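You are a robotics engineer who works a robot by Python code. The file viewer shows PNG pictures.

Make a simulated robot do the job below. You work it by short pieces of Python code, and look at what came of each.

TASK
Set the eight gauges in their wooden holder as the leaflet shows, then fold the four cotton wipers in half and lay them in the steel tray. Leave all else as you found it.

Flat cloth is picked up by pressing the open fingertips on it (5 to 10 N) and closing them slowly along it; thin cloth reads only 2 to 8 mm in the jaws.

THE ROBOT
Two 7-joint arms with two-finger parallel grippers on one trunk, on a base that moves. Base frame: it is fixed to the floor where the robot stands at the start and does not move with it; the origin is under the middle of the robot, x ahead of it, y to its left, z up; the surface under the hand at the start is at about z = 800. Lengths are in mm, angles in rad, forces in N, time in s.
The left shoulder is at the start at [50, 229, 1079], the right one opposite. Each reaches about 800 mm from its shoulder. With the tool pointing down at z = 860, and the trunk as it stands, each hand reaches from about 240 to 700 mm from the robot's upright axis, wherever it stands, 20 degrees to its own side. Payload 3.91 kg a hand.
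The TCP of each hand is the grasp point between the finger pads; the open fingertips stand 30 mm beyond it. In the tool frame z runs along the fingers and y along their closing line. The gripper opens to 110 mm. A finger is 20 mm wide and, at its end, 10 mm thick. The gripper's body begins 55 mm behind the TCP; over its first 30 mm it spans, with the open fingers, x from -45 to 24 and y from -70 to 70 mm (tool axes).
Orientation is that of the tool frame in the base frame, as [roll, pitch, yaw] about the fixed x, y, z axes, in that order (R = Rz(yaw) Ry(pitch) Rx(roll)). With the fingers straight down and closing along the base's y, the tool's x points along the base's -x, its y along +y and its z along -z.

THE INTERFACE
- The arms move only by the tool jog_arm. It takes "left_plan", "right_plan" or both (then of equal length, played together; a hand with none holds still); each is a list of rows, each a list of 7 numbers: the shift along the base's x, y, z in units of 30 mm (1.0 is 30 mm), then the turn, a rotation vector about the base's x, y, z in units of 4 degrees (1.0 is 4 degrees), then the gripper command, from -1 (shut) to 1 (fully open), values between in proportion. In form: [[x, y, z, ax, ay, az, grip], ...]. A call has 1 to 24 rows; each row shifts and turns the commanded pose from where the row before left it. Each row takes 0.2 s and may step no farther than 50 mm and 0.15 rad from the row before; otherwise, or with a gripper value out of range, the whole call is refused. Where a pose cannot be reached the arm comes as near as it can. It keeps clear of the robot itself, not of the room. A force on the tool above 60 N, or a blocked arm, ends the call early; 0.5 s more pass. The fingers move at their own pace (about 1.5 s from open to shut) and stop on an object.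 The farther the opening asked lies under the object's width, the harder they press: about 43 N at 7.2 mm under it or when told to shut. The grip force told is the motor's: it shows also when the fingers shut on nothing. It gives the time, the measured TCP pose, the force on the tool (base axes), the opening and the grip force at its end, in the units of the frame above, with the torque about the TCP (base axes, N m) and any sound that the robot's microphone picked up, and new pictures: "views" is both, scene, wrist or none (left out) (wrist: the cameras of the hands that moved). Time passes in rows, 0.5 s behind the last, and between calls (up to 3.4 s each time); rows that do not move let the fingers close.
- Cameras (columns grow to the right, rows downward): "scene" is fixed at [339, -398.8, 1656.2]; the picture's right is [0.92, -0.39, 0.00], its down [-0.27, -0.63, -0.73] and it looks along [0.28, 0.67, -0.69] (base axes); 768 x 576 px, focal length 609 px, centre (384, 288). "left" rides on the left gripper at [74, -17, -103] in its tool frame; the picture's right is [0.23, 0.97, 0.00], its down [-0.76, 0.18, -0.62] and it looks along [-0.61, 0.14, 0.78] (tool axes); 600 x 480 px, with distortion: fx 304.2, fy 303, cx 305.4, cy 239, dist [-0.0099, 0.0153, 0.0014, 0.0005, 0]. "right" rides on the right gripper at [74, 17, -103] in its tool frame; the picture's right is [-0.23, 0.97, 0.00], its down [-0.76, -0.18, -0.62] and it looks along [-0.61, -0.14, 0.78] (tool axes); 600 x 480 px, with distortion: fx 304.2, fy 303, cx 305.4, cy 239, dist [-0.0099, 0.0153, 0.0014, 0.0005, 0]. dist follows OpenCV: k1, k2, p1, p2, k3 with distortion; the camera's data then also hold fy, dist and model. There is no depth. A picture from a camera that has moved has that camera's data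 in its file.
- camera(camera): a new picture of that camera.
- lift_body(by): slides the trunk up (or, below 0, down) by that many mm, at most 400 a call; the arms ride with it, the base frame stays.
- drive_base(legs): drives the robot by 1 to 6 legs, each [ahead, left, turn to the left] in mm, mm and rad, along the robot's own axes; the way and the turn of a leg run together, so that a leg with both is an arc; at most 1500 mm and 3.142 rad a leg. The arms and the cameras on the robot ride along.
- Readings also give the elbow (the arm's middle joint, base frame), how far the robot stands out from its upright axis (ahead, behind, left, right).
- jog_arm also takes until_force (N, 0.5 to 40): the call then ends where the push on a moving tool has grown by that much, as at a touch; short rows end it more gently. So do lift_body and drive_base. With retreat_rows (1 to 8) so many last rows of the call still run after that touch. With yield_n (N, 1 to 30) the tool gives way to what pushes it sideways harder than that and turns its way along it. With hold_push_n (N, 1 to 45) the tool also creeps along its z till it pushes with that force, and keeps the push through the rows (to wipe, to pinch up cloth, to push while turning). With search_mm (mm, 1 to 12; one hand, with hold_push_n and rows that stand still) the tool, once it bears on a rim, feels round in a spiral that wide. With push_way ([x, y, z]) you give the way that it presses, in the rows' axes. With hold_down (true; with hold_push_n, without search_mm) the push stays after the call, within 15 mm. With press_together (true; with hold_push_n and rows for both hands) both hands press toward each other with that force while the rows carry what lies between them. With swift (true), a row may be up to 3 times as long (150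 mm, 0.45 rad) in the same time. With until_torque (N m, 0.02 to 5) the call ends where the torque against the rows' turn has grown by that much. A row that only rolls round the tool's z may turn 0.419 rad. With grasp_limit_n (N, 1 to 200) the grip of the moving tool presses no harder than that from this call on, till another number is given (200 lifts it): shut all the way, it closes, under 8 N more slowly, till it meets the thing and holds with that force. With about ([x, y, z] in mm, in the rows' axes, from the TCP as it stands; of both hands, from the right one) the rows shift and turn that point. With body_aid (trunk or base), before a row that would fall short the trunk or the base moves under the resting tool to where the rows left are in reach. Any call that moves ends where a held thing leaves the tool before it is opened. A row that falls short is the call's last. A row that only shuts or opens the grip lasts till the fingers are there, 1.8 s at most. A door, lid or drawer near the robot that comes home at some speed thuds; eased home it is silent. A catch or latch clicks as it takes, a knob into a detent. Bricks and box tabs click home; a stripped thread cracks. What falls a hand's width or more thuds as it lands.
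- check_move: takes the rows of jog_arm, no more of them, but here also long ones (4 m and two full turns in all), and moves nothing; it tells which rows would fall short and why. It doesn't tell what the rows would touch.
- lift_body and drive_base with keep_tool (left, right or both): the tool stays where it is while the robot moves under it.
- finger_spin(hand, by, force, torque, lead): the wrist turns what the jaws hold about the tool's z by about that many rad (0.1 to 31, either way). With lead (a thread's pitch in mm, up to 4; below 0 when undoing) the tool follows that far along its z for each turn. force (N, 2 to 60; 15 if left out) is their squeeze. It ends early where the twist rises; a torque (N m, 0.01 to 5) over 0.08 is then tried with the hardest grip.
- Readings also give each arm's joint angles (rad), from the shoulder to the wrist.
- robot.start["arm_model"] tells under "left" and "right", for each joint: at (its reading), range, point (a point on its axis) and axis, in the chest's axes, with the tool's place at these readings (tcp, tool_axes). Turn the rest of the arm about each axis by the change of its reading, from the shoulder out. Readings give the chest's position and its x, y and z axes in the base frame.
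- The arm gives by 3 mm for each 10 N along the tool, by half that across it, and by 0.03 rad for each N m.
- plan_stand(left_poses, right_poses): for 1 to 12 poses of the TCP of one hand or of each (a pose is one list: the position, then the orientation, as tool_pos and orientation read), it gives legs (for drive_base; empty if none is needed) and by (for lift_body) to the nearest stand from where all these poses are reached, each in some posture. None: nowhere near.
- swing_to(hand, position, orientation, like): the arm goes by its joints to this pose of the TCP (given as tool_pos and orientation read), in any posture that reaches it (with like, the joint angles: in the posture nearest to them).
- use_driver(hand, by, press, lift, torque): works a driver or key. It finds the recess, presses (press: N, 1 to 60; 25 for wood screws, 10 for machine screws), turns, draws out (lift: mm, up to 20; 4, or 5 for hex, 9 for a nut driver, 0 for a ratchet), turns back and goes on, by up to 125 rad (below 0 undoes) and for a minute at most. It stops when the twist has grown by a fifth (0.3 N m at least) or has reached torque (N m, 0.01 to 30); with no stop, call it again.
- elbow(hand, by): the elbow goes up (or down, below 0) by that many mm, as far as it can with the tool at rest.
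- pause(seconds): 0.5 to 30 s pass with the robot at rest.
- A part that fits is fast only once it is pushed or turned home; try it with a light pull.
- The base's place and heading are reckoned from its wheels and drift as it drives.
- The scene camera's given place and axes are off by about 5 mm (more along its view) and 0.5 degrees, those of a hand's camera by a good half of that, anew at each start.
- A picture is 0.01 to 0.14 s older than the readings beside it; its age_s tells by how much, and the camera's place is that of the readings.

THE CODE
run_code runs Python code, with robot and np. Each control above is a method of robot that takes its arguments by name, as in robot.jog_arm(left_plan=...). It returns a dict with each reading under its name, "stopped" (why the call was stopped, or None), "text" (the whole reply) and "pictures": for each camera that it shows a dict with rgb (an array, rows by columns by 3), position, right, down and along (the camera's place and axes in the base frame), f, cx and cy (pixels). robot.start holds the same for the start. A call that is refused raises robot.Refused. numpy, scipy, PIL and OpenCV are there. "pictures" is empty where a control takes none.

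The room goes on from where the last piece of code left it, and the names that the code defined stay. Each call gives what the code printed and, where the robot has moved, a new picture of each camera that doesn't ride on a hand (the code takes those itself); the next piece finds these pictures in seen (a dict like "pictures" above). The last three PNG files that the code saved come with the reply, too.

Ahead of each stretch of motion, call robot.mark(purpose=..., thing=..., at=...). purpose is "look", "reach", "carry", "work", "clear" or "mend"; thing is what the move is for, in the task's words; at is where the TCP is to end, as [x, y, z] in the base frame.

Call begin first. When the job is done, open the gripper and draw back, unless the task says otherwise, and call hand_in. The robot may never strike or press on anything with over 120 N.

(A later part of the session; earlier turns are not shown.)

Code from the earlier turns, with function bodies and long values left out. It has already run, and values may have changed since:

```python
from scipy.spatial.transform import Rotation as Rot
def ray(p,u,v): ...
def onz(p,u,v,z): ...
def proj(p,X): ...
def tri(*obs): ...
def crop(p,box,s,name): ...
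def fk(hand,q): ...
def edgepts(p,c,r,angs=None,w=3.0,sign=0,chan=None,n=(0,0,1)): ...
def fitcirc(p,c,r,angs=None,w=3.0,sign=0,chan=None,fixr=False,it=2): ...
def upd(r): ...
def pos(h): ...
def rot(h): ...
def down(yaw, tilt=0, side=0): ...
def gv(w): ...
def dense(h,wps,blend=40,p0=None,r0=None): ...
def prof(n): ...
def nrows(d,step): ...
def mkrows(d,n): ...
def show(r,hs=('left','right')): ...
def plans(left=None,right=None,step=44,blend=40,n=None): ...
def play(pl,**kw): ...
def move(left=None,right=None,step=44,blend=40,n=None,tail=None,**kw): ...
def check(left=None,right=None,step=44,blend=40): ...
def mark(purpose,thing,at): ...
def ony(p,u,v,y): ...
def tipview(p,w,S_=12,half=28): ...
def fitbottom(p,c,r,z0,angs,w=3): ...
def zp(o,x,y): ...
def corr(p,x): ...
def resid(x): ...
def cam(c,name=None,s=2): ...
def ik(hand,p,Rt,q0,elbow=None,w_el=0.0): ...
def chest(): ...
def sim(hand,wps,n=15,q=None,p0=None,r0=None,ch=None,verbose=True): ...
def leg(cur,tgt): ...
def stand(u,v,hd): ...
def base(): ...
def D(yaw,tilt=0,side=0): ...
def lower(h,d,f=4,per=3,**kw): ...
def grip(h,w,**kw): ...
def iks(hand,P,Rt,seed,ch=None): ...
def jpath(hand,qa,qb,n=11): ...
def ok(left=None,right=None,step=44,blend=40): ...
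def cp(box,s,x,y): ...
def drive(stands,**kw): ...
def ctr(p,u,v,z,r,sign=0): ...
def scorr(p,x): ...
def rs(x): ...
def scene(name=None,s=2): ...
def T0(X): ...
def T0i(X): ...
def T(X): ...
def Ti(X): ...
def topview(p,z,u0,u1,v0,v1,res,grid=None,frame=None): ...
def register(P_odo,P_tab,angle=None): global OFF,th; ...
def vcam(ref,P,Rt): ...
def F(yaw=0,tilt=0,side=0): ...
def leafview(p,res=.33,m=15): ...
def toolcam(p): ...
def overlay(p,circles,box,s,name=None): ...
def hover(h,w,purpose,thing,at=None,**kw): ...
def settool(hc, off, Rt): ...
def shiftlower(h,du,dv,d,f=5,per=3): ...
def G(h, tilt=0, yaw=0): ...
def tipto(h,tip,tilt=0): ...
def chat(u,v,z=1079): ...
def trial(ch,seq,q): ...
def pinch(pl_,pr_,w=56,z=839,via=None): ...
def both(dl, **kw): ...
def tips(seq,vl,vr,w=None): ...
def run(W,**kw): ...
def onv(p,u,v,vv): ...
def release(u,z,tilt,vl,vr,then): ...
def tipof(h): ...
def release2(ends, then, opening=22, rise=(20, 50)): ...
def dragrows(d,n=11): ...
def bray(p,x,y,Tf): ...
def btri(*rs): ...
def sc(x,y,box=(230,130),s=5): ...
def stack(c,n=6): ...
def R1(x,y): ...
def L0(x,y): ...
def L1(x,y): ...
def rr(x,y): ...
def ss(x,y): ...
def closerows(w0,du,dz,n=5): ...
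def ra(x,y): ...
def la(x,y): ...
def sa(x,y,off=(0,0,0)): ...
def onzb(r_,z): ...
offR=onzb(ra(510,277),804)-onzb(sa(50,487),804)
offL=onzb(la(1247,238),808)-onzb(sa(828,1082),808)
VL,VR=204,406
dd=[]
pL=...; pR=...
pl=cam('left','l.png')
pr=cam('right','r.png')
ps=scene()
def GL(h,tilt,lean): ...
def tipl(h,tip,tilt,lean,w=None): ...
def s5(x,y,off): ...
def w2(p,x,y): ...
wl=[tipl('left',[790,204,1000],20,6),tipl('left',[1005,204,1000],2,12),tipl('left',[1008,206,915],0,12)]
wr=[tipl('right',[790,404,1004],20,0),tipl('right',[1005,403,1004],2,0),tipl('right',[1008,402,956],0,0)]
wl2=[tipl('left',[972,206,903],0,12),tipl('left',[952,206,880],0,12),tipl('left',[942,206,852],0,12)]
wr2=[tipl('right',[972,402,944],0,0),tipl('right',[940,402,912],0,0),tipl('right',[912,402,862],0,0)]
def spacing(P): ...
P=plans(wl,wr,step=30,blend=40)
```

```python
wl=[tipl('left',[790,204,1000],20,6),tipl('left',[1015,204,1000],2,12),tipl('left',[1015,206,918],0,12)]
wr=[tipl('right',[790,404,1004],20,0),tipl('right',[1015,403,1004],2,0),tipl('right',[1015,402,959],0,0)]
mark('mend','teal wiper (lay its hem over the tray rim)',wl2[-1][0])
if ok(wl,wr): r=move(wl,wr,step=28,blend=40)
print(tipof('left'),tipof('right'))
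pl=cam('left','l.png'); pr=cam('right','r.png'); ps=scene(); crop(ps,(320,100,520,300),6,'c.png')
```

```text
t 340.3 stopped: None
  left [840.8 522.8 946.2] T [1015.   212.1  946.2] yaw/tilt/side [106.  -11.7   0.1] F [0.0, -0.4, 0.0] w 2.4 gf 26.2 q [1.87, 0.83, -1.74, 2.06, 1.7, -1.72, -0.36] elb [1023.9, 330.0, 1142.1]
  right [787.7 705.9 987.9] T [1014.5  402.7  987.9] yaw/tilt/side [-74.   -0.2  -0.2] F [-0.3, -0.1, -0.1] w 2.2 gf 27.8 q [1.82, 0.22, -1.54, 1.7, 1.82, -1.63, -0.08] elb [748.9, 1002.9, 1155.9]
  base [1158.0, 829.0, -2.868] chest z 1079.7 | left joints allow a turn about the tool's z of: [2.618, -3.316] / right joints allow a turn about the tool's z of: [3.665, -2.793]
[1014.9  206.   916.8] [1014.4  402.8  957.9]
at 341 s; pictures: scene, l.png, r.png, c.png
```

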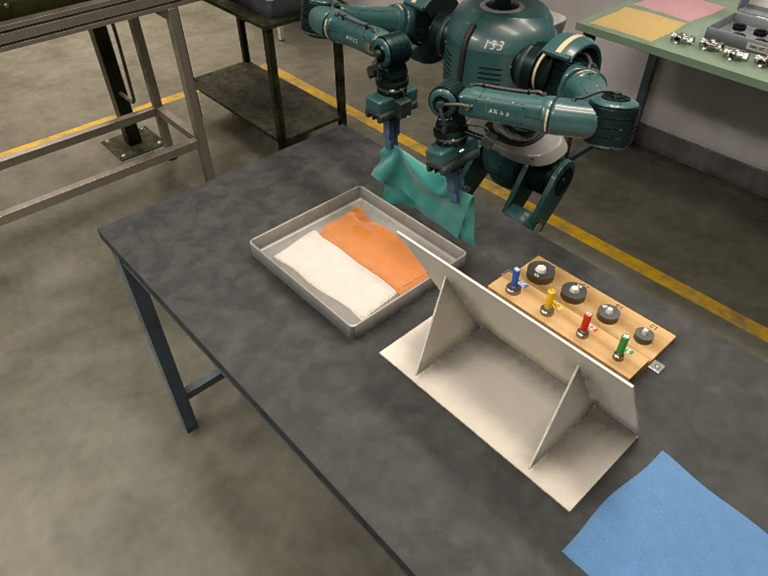

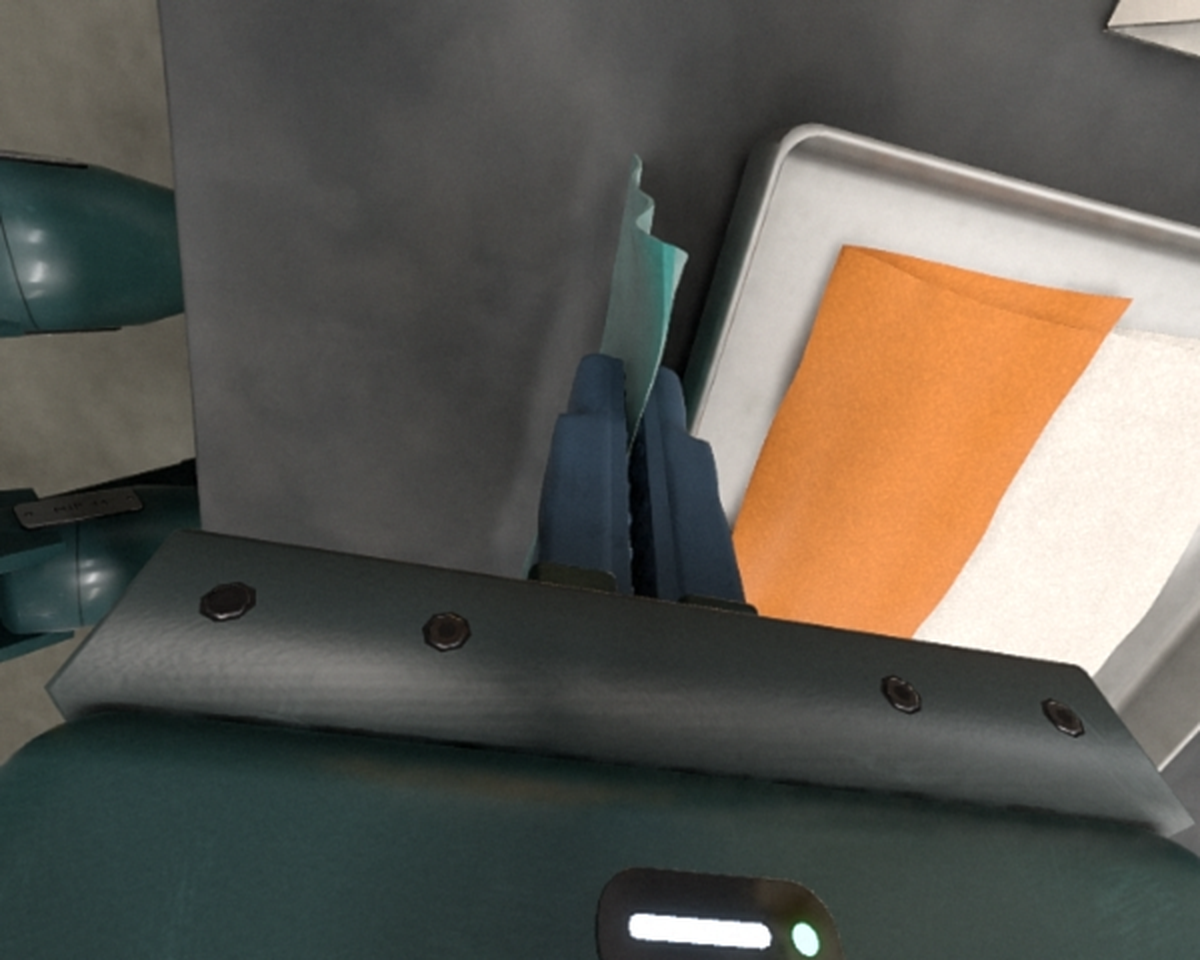

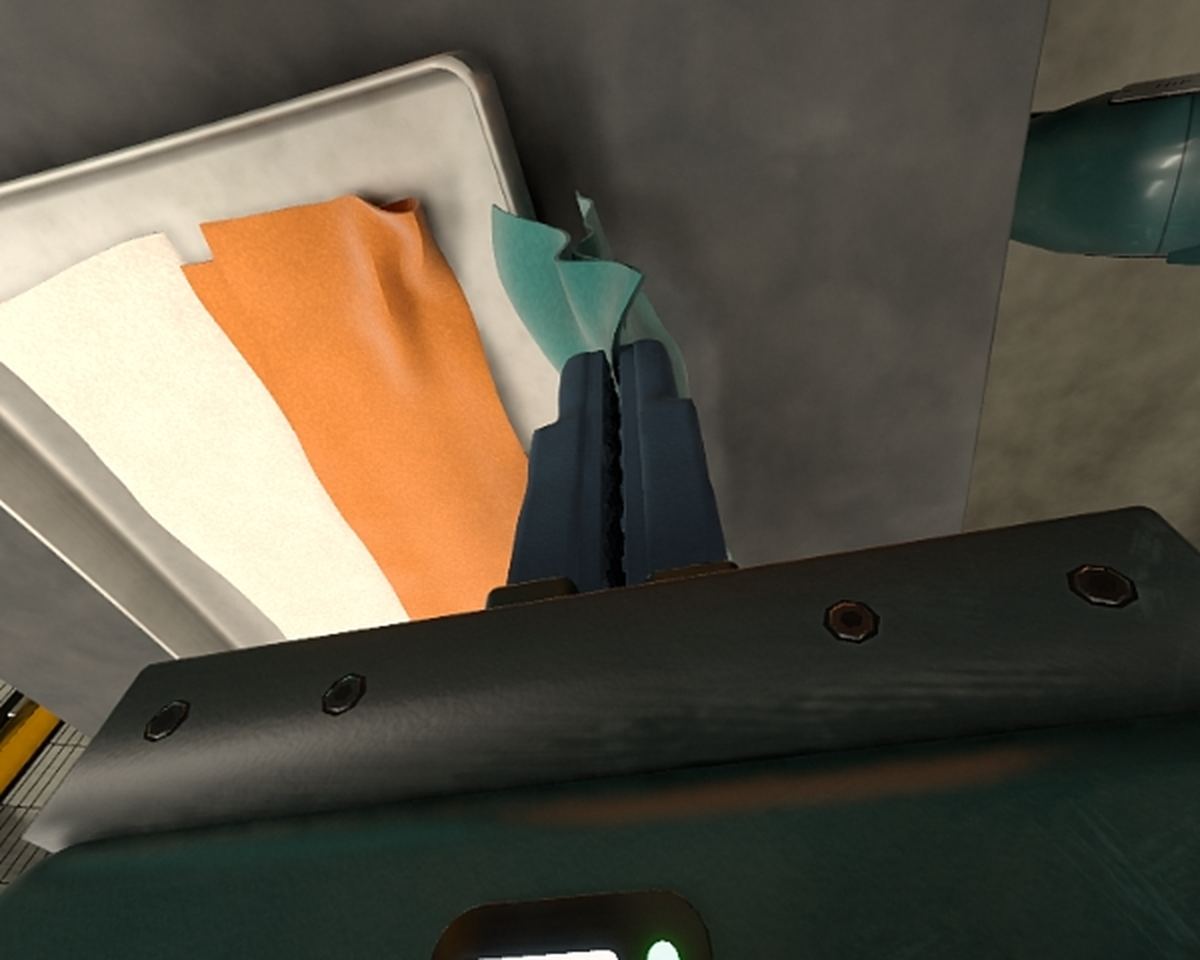

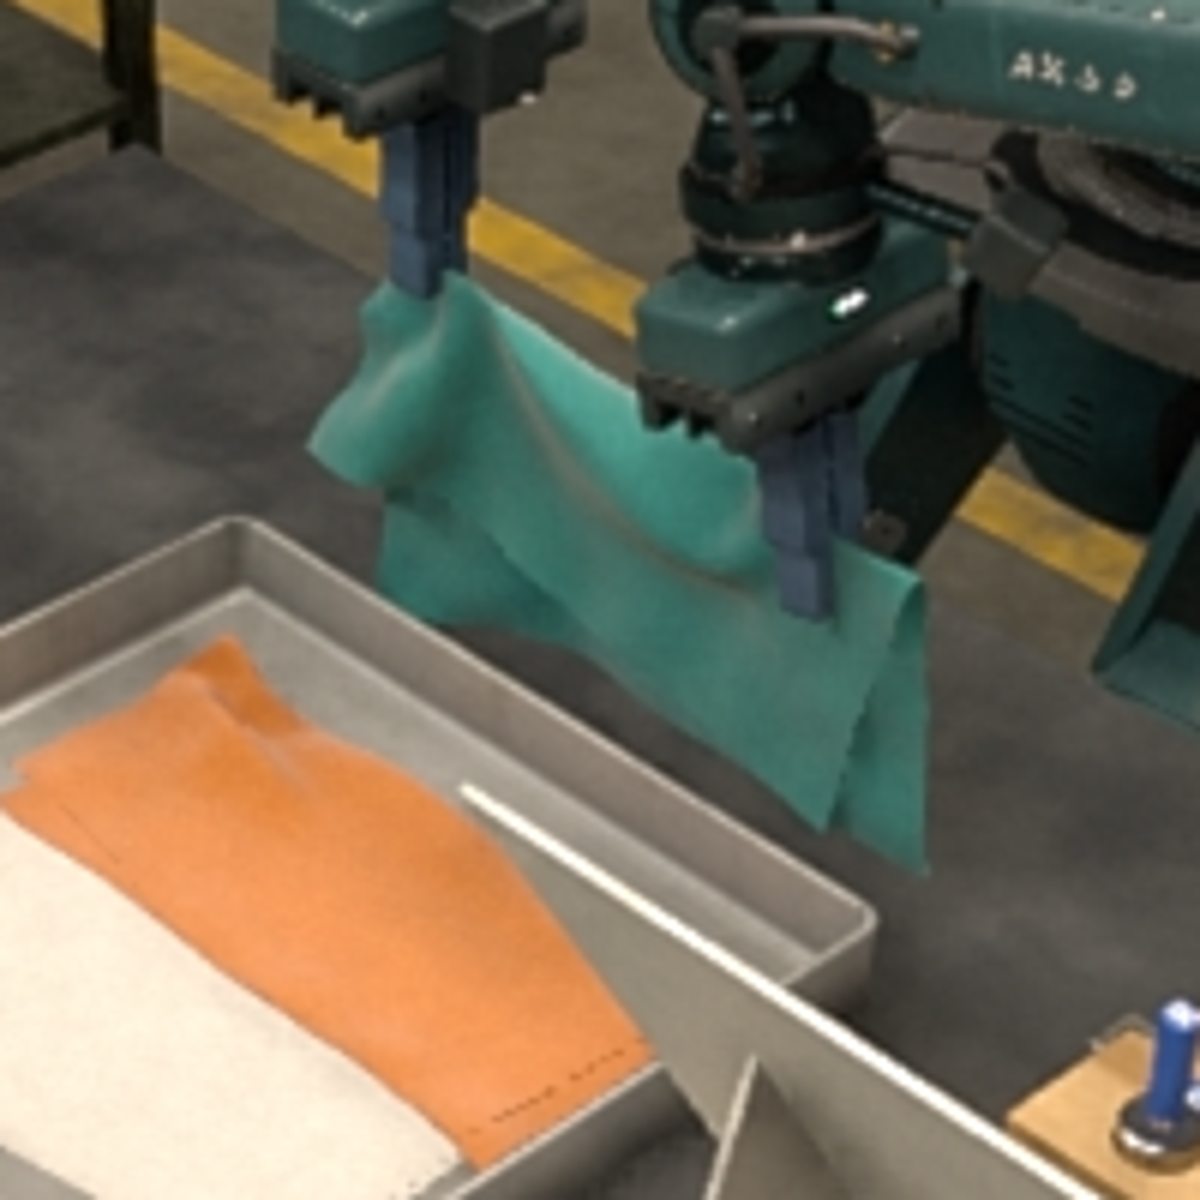

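```python
wl2=[tipl('left',[974,206,905],0,12),tipl('left',[953,206,882],0,12),tipl('left',[942,206,853],0,12)]
wr2=[tipl('right',[970,402,945],0,0),tipl('right',[938,402,912],0,0),tipl('right',[913,402,864],0,0)]
P=plans(wl2,wr2,step=14,blend=20);sp=spacing(P);print(sp)
if sp.max()<=203 and ok(wl2,wr2): r=play(P)
print(tipof('left'),tipof('right'))
plA=cam('left','l.png'); prA=cam('right','r.png'); psA=scene(); crop(psA,(320,130,500,300),7,'c.png')
```

```text
[199. 199. 199. 198. 198. 197. 197. 197. 197. 196. 197. 197. 197.]
t 344.0 stopped: None
  left [770.4 503.3 882.4] T [941.9 212.8 882.4] yaw/tilt/side [106.  -12.3  -0.1] F [0.1, -0.6, 0.7] w 2.4 gf 25.9 q [1.73, 0.71, -1.82, 1.77, 1.56, -1.6, -0.51] elb [984.9, 350.0, 1113.9]
  right [690.  677.  894.2] T [912.6 401.9 894.2] yaw/tilt/side [-74.    0.2   0.1] F [-0.1, -0.3, 0.1] w 2.2 gf 28.8 q [1.64, 0.13, -1.66, 1.31, 1.66, -1.51, -0.4] elb [745.0, 973.1, 1099.0]
  base [1158.0, 829.0, -2.868] chest z 1078.7 | left joints allow a turn about the tool's z of: [2.443, -3.491] / right joints allow a turn about the tool's z of: [3.491, -2.443]
[942.  206.4 853.1] [912.7 401.8 864.2]
at 344 s; pictures: scene, l.png, r.png, c.png
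```

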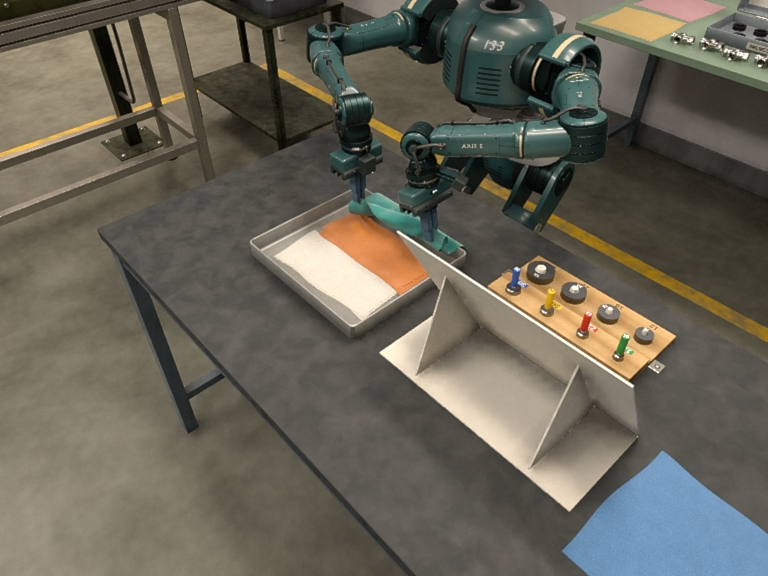

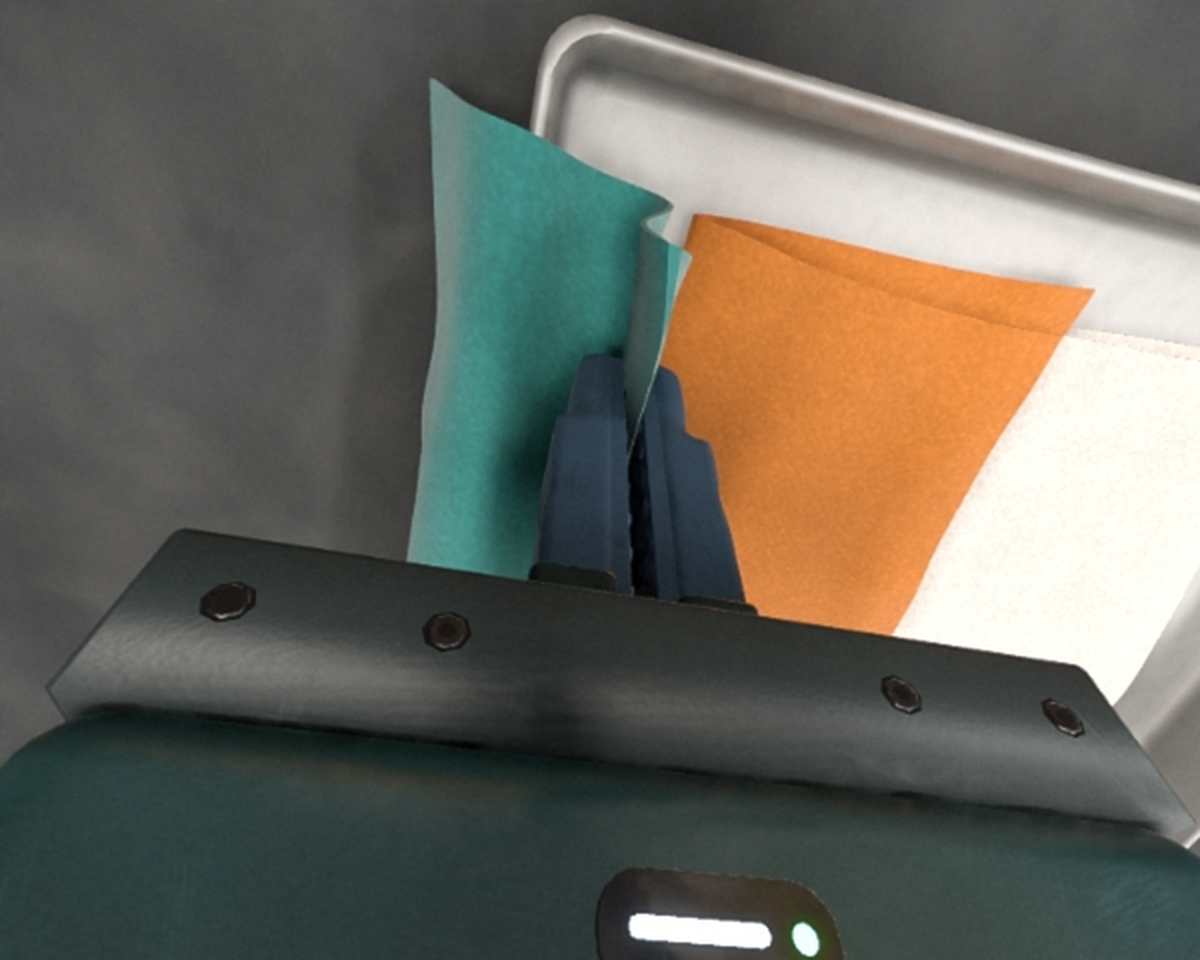

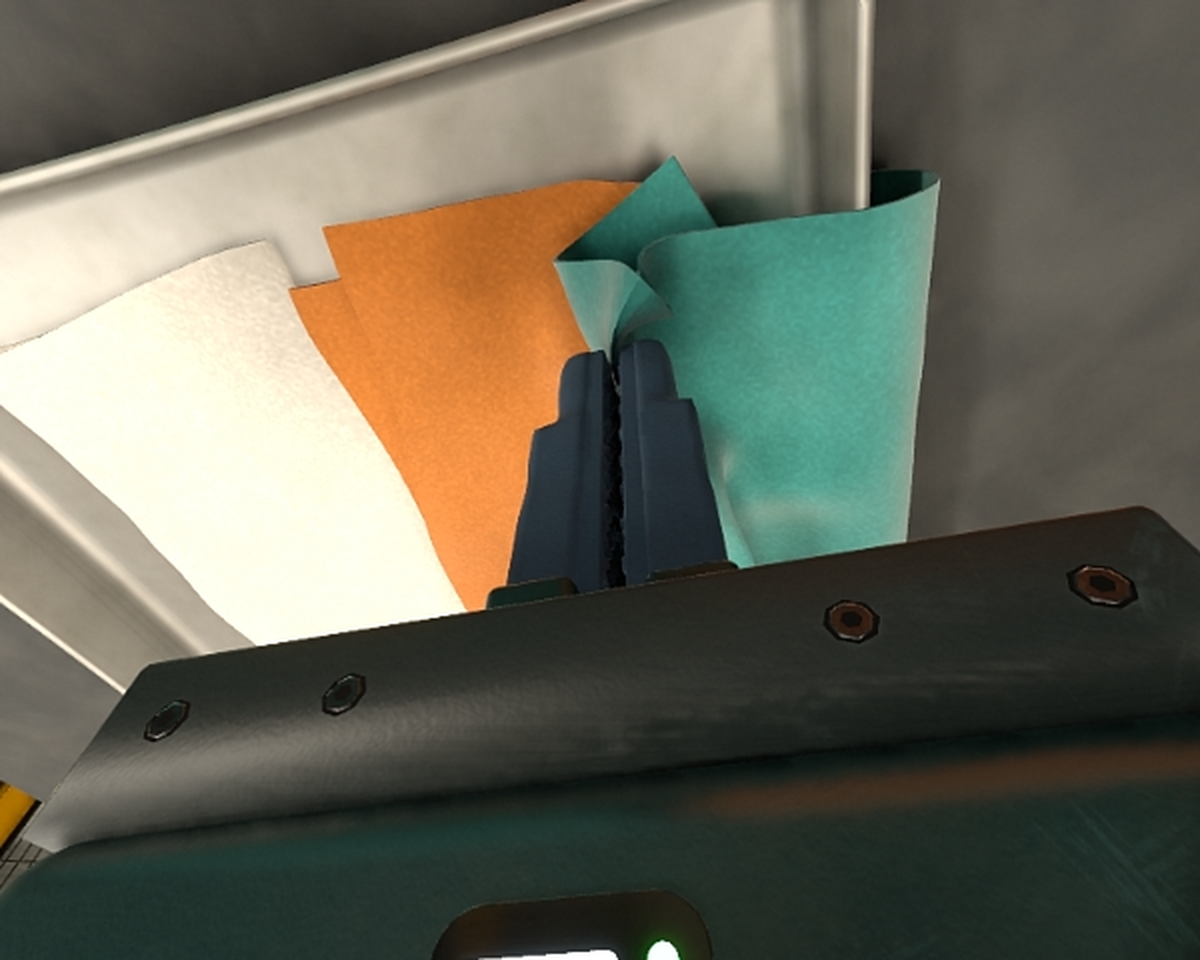

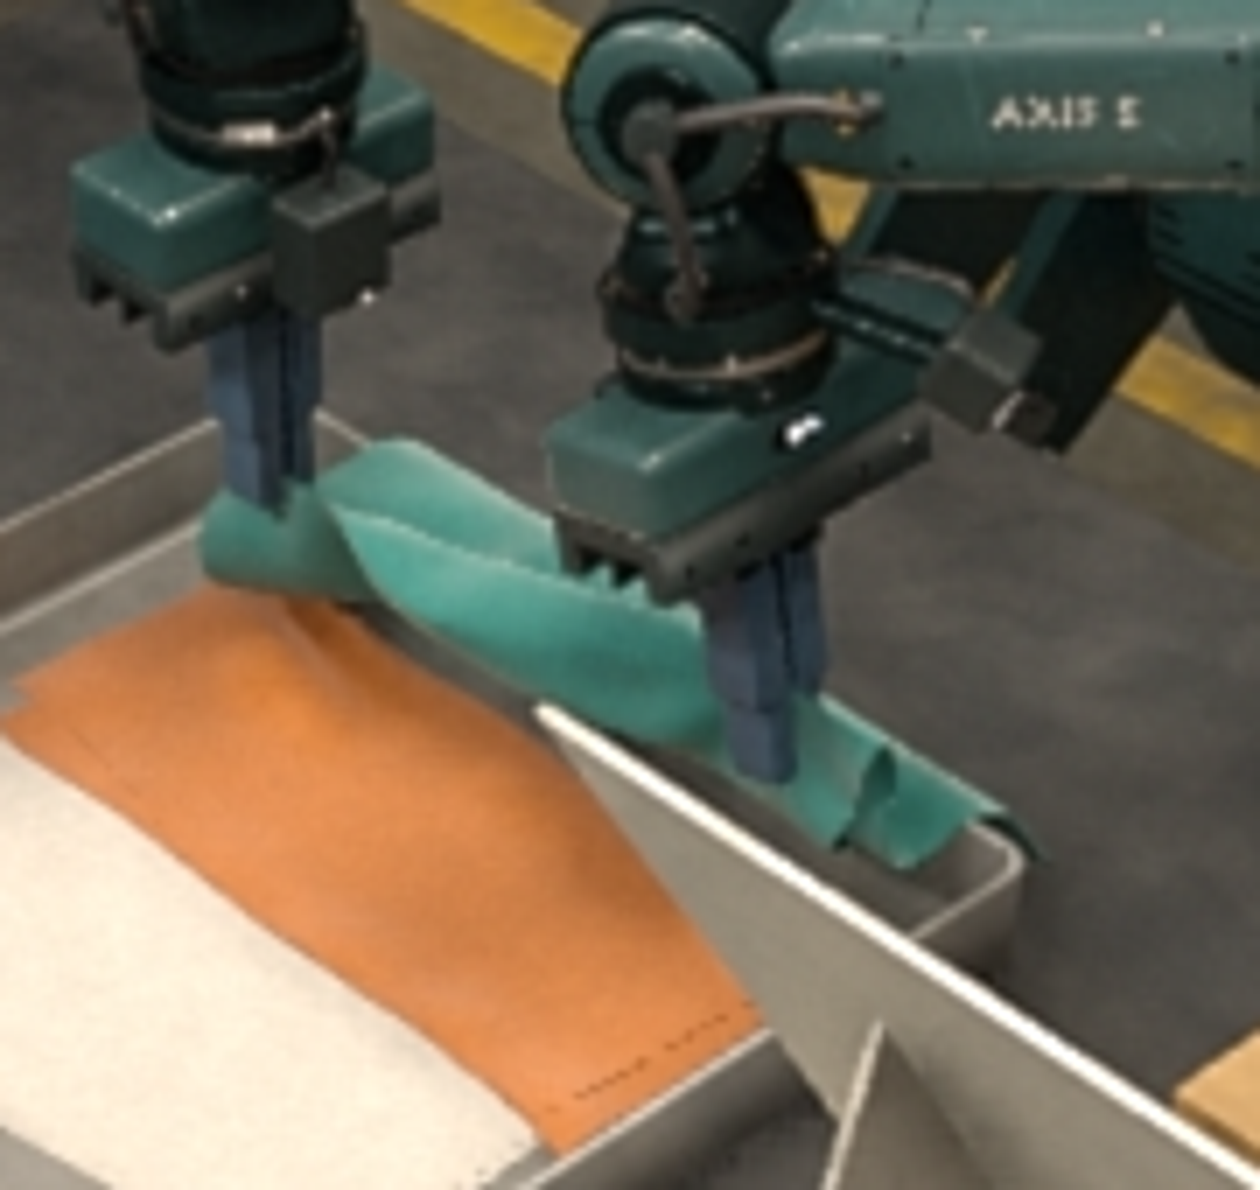

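```python
wl2=[tipl('left',[917,207,836],-4,12)]
wr2=[tipl('right',[879,402,838],-4,0)]
P=plans(wl2,wr2,step=9,blend=20);sp=spacing(P);print(sp)
if sp.max()<=203 and ok(wl2,wr2): r=play(P)
print(tipof('left'),tipof('right'))
plA=cam('left','l.png'); prA=cam('right','r.png'); psA=scene(); crop(psA,(320,130,500,300),7,'c.png')
```

```text
[196. 196. 197. 197. 197. 197. 197.]
t 346.0 stopped: None
  left [744.3 495.7 865.4] T [914.7 212.7 865.4] yaw/tilt/side [105.3 -12.   -3.8] F [0.1, -0.5, 0.5] w 2.4 gf 26.1 q [1.68, 0.63, -1.82, 1.59, 1.59, -1.6, -0.63] elb [967.1, 364.1, 1103.1]
  right [655.8 667.3 868. ] T [877.1 402.1 868. ] yaw/tilt/side [-73.9   0.1   3.8] F [-0.4, -0.3, 0.2] w 2.2 gf 28.1 q [1.57, 0.03, -1.66, 1.03, 1.67, -1.54, -0.59] elb [752.0, 944.0, 1077.9]
  base [1158.0, 829.0, -2.868] chest z 1078.8 | left joints allow a turn about the tool's z of: [2.269, -3.665] / right joints allow a turn about the tool's z of: [3.665, -2.269]
[916.7 206.4 836.1] [879.1 402.  838.1]
at 346 s; pictures: scene, l.png, r.png, c.png
```

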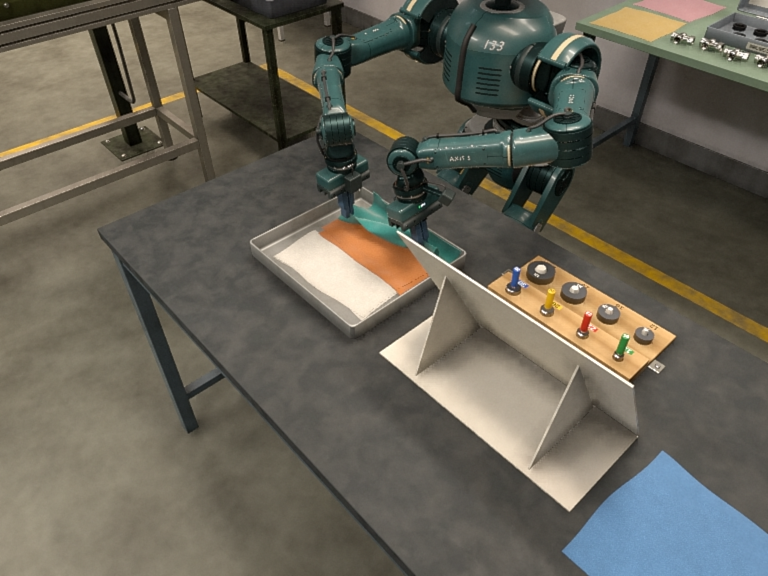

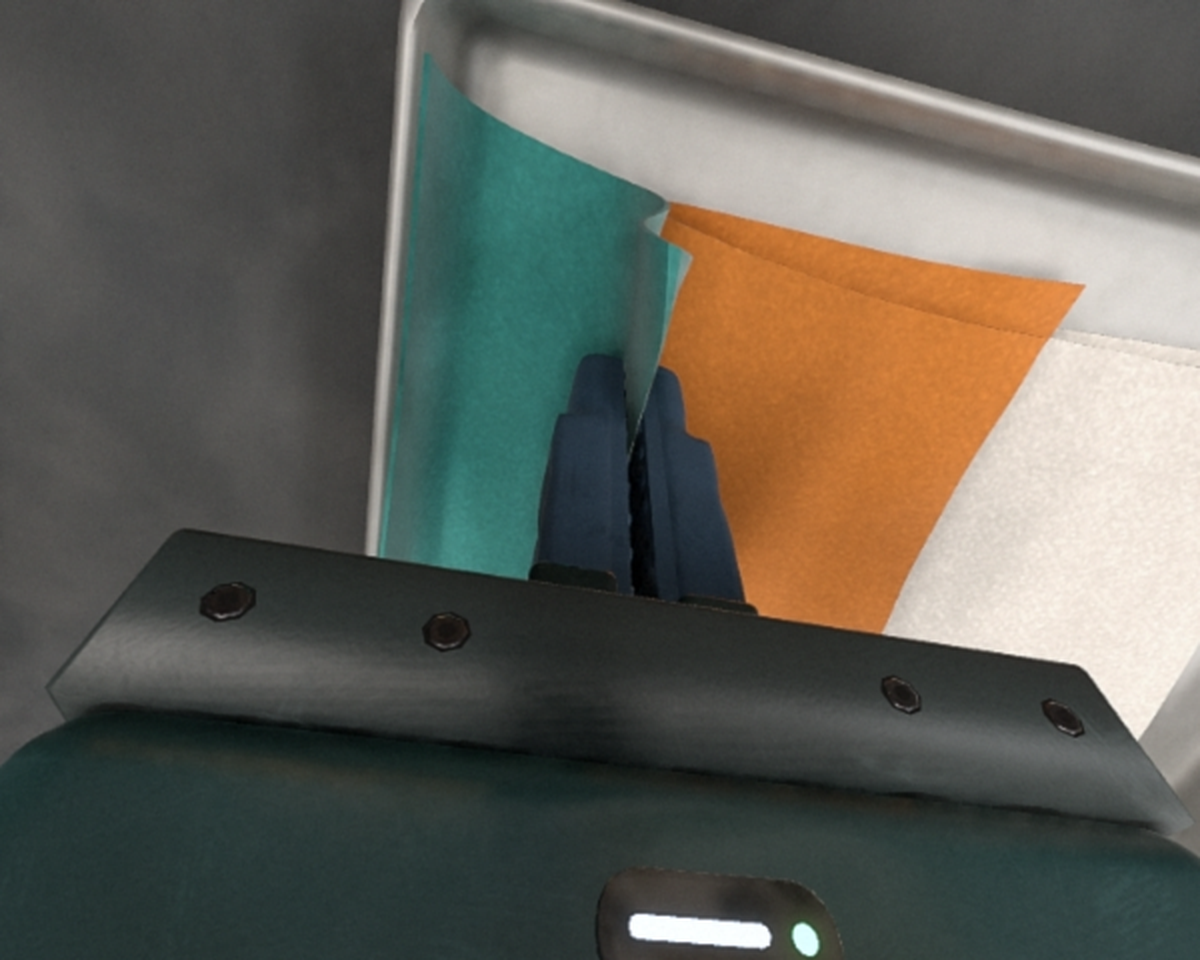

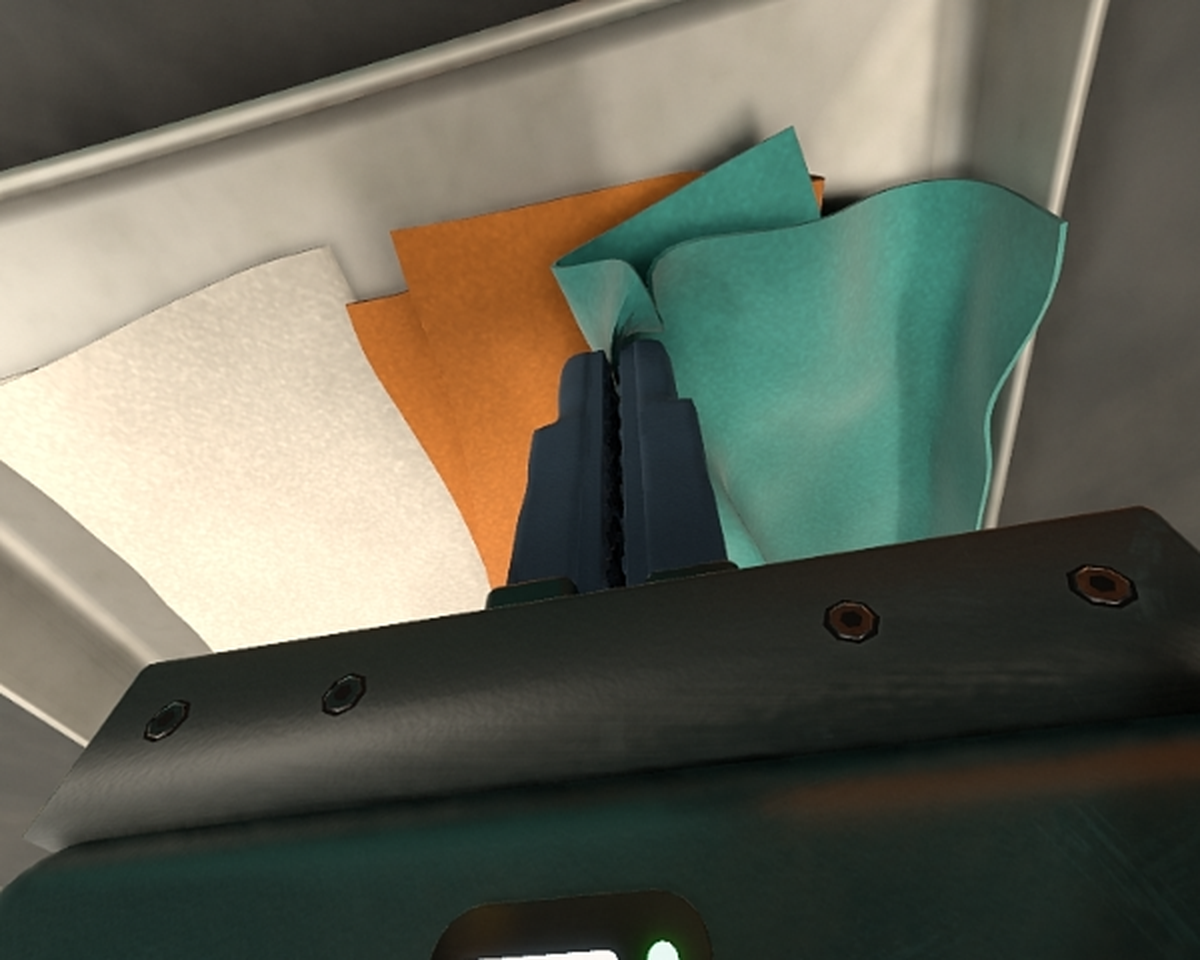

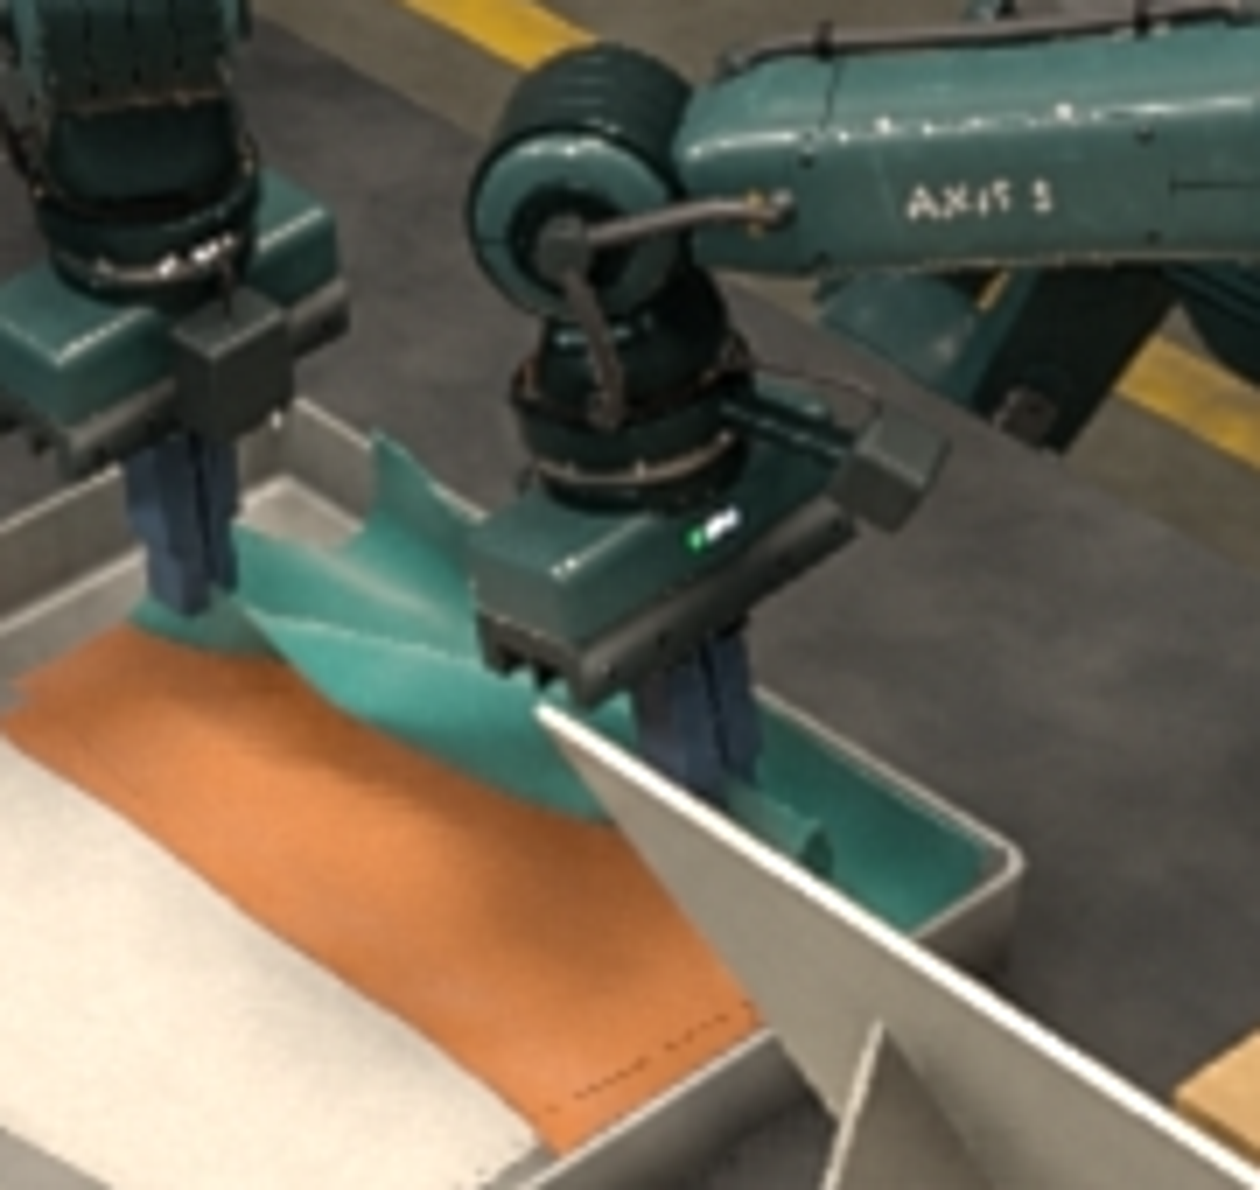

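```python
wl2=[tipl('left',[938,206.5,828],-4,12)]
wr2=[tipl('right',[900,402,826],-4,0)]
P=plans(wl2,wr2,step=5,blend=20);sp=spacing(P);print(sp)
if sp.max()<=203 and ok(wl2,wr2): r=play(P)
print(tipof('left'),tipof('right'))
plA=cam('left','l.png'); prA=cam('right','r.png'); psA=scene(); crop(psA,(320,130,500,300),7,'c.png')
```

```text
[198. 198. 198. 198. 198. 198. 198.]
t 348.2 stopped: None
  left [764.7 501.9 857.4] T [936.1 213.  857.4] yaw/tilt/side [105.1 -12.   -4.3] F [0.1, -0.5, 0.4] w 2.4 gf 26.3 q [1.67, 0.67, -1.82, 1.68, 1.58, -1.59, -0.57] elb [974.9, 356.0, 1100.0]
  right [675.6 673.  856.5] T [897.7 402.1 856.5] yaw/tilt/side [-73.9   0.1   4.4] F [-0.1, -0.5, 0.0] w 2.2 gf 28.3 q [1.57, 0.07, -1.68, 1.14, 1.68, -1.5, -0.52] elb [748.9, 955.1, 1076.0]
  base [1158.0, 829.0, -2.868] chest z 1079.6 | left joints allow a turn about the tool's z of: [2.269, -3.491] / right joints allow a turn about the tool's z of: [3.491, -2.443]
[938.2 206.8 828.1] [900.  402.  826.6]
at 348 s; pictures: scene, l.png, r.png, c.png
```

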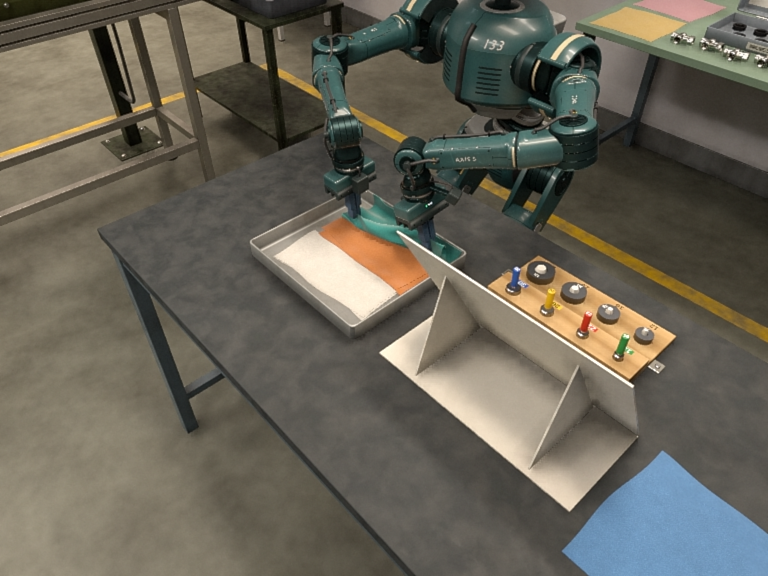

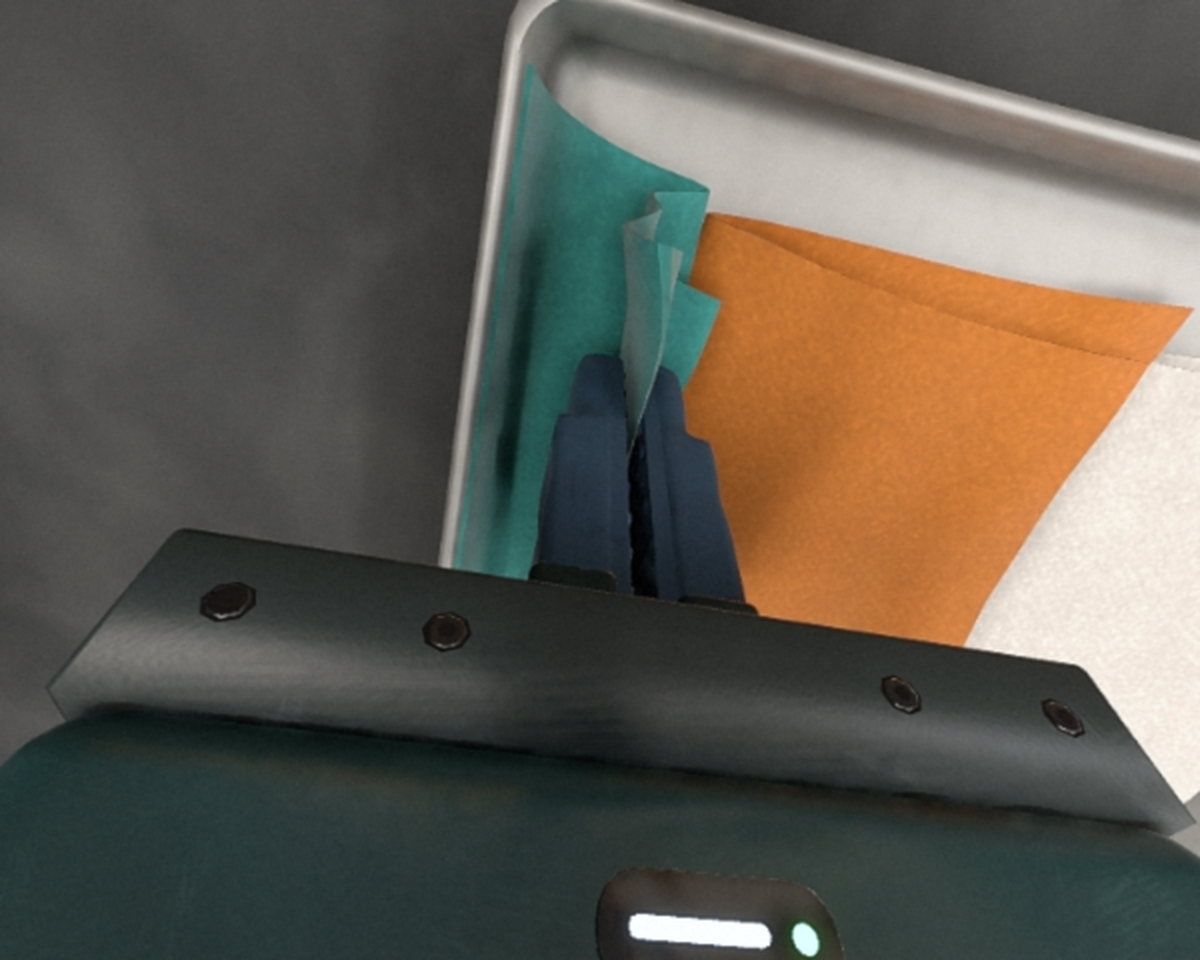

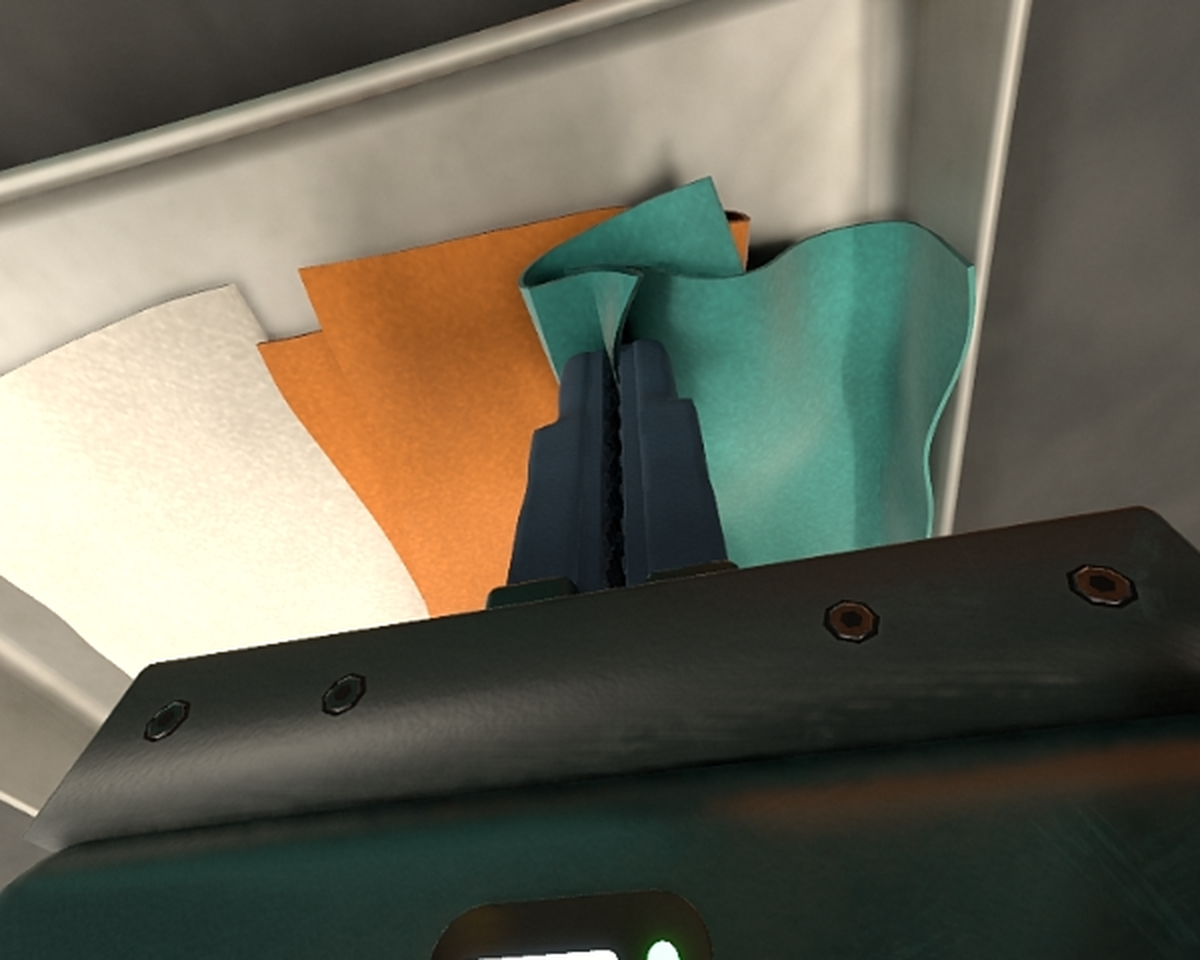

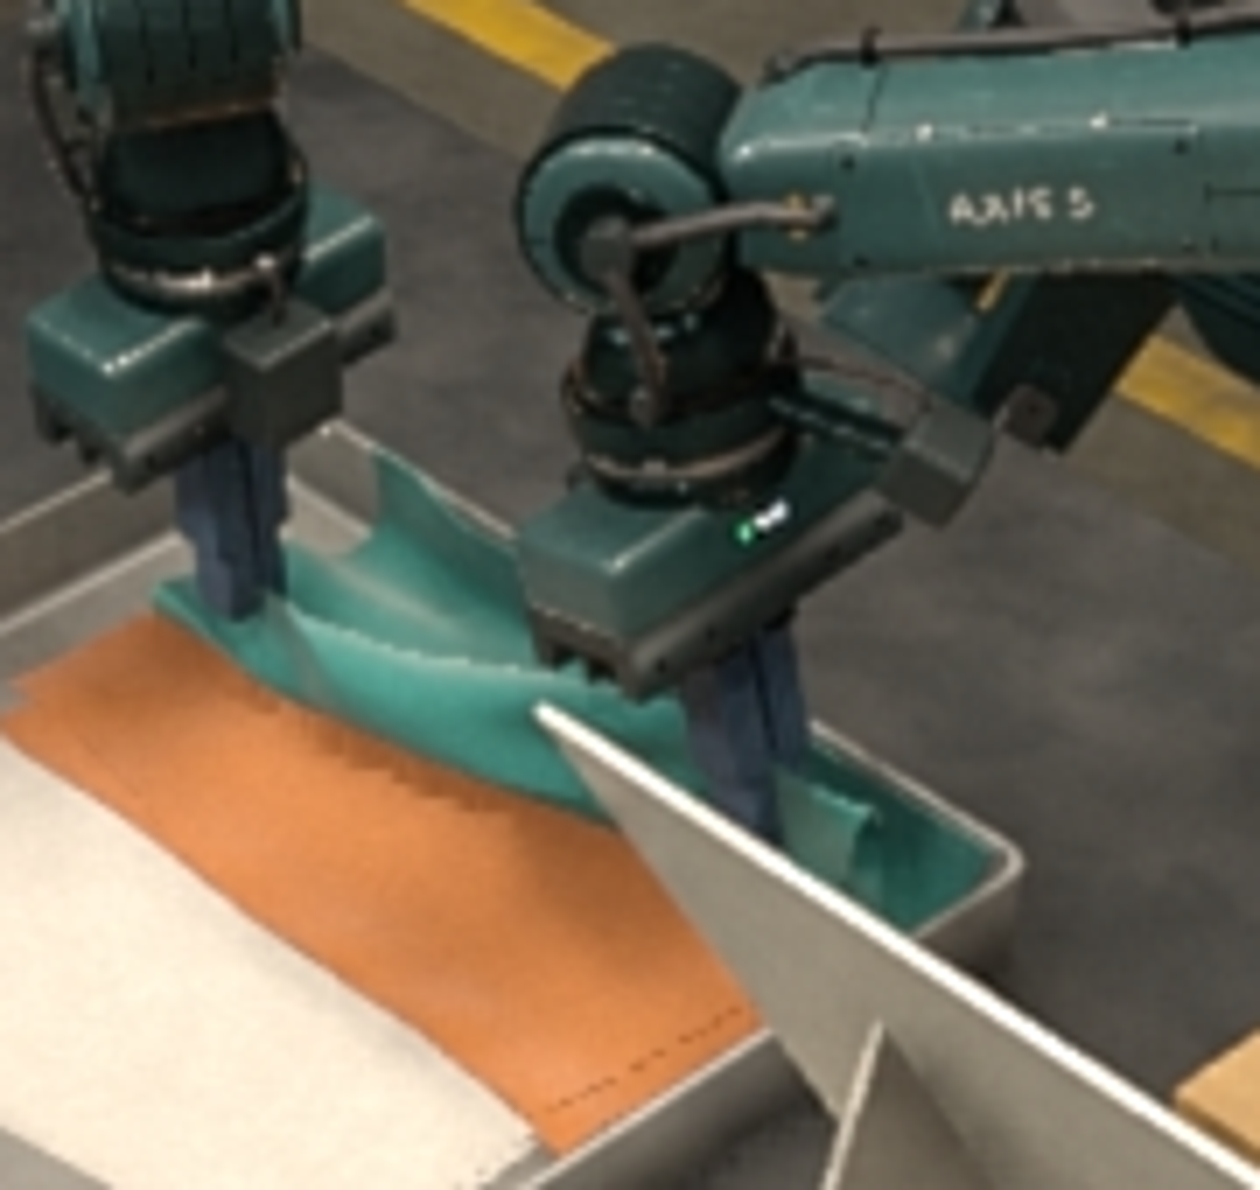

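```python
def s6(x,y,off):
    o,d=bray(ps,320+x/6-.5,100+y/6-.5,T0);return o+np.array(off,float),d
print('L near corner',btri(w2(pl,637,155),s6(928,875,offL)))
print('R near corner',btri(w2(pr,578,192),s6(378,590,offR)))
print('R far corner',btri(w2(pr,493,205),s6(305,447,offR)))
print('L far corner',[onzb(s6(822,833,offL),z).round(0) for z in (810,820,830)])
print('rim L outer',[T(onz(plA,x/2,y/2,843)).round(1) for x,y in [(487,200),(440,560),(510,200),(455,560)]])
print('rim R',[T(onz(prA,x/2,y/2,841)).round(1) for x,y in [(1010,200),(953,530),(990,200),(938,530)]])
for tl in (50,60,70):
    wl=[tipl('left',[940,206,900],10,6),tipl('left',[1020,190,880],tl,0),tipl('left',[987,175,843],tl,0)]
    wr=[tipl('right',[920,402,900],10,0),tipl('right',[1020,402,880],tl,0),tipl('right',[987,400,843],tl,0)]
    print(tl,ok(wl,wr))
```

```text
L near corner (array([1017.5,  150.8,  824.8]), [0.0, 0.0])
R near corner (array([1000.7,  417.4,  818.5]), [0.1, 0.1])
R far corner (array([980.3, 434.9, 885.4]), [1.4, 1.4])
L far corner [array([1022.,  205.,  810.]), array([1012.,  197.,  820.]), array([1002.,  189.,  830.])]
rim L outer [array([974. , 169.8, 843. ]), array([974.4, 256.1, 843. ]), array([969.6, 168.8, 843. ]), array([970.6, 255.2, 843. ])]
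rim R [array([977.8, 428.1, 841. ]), array([977. , 342.9, 841. ]), array([974.1, 429.1, 841. ]), array([972.9, 344.1, 841. ])]
CHECK: left hand would fall short: row 7, 8, 9 (row 7: joint 4 at its end (1 is at the shoulder); short by 3.0 mm and 0.017 rad; the last pose is in reach with the trunk moved by 50.0 mm; with body_aid the robot looks for a place from which the rows are in reach)
50 False
CHECK: left hand would fall short: row 8, 9, 10 (row 8: joint 4 at its end (1 is at the shoulder); short by 17.0 mm and 0.122 rad; the last pose is in reach with the trunk moved by 50.0 mm; with body_aid the robot looks for a place from which the rows are in reach)
60 False
CHECK: left hand would fall short: row 8, 9, 10, 11 (row 8: joint 4 at its end (1 is at the shoulder); short by 13.0 mm and 0.122 rad; another posture of the arm reaches the last pose; with body_aid the robot looks for a place from which the rows are in reach)
70 False
at 348 s; pictures: scene
```

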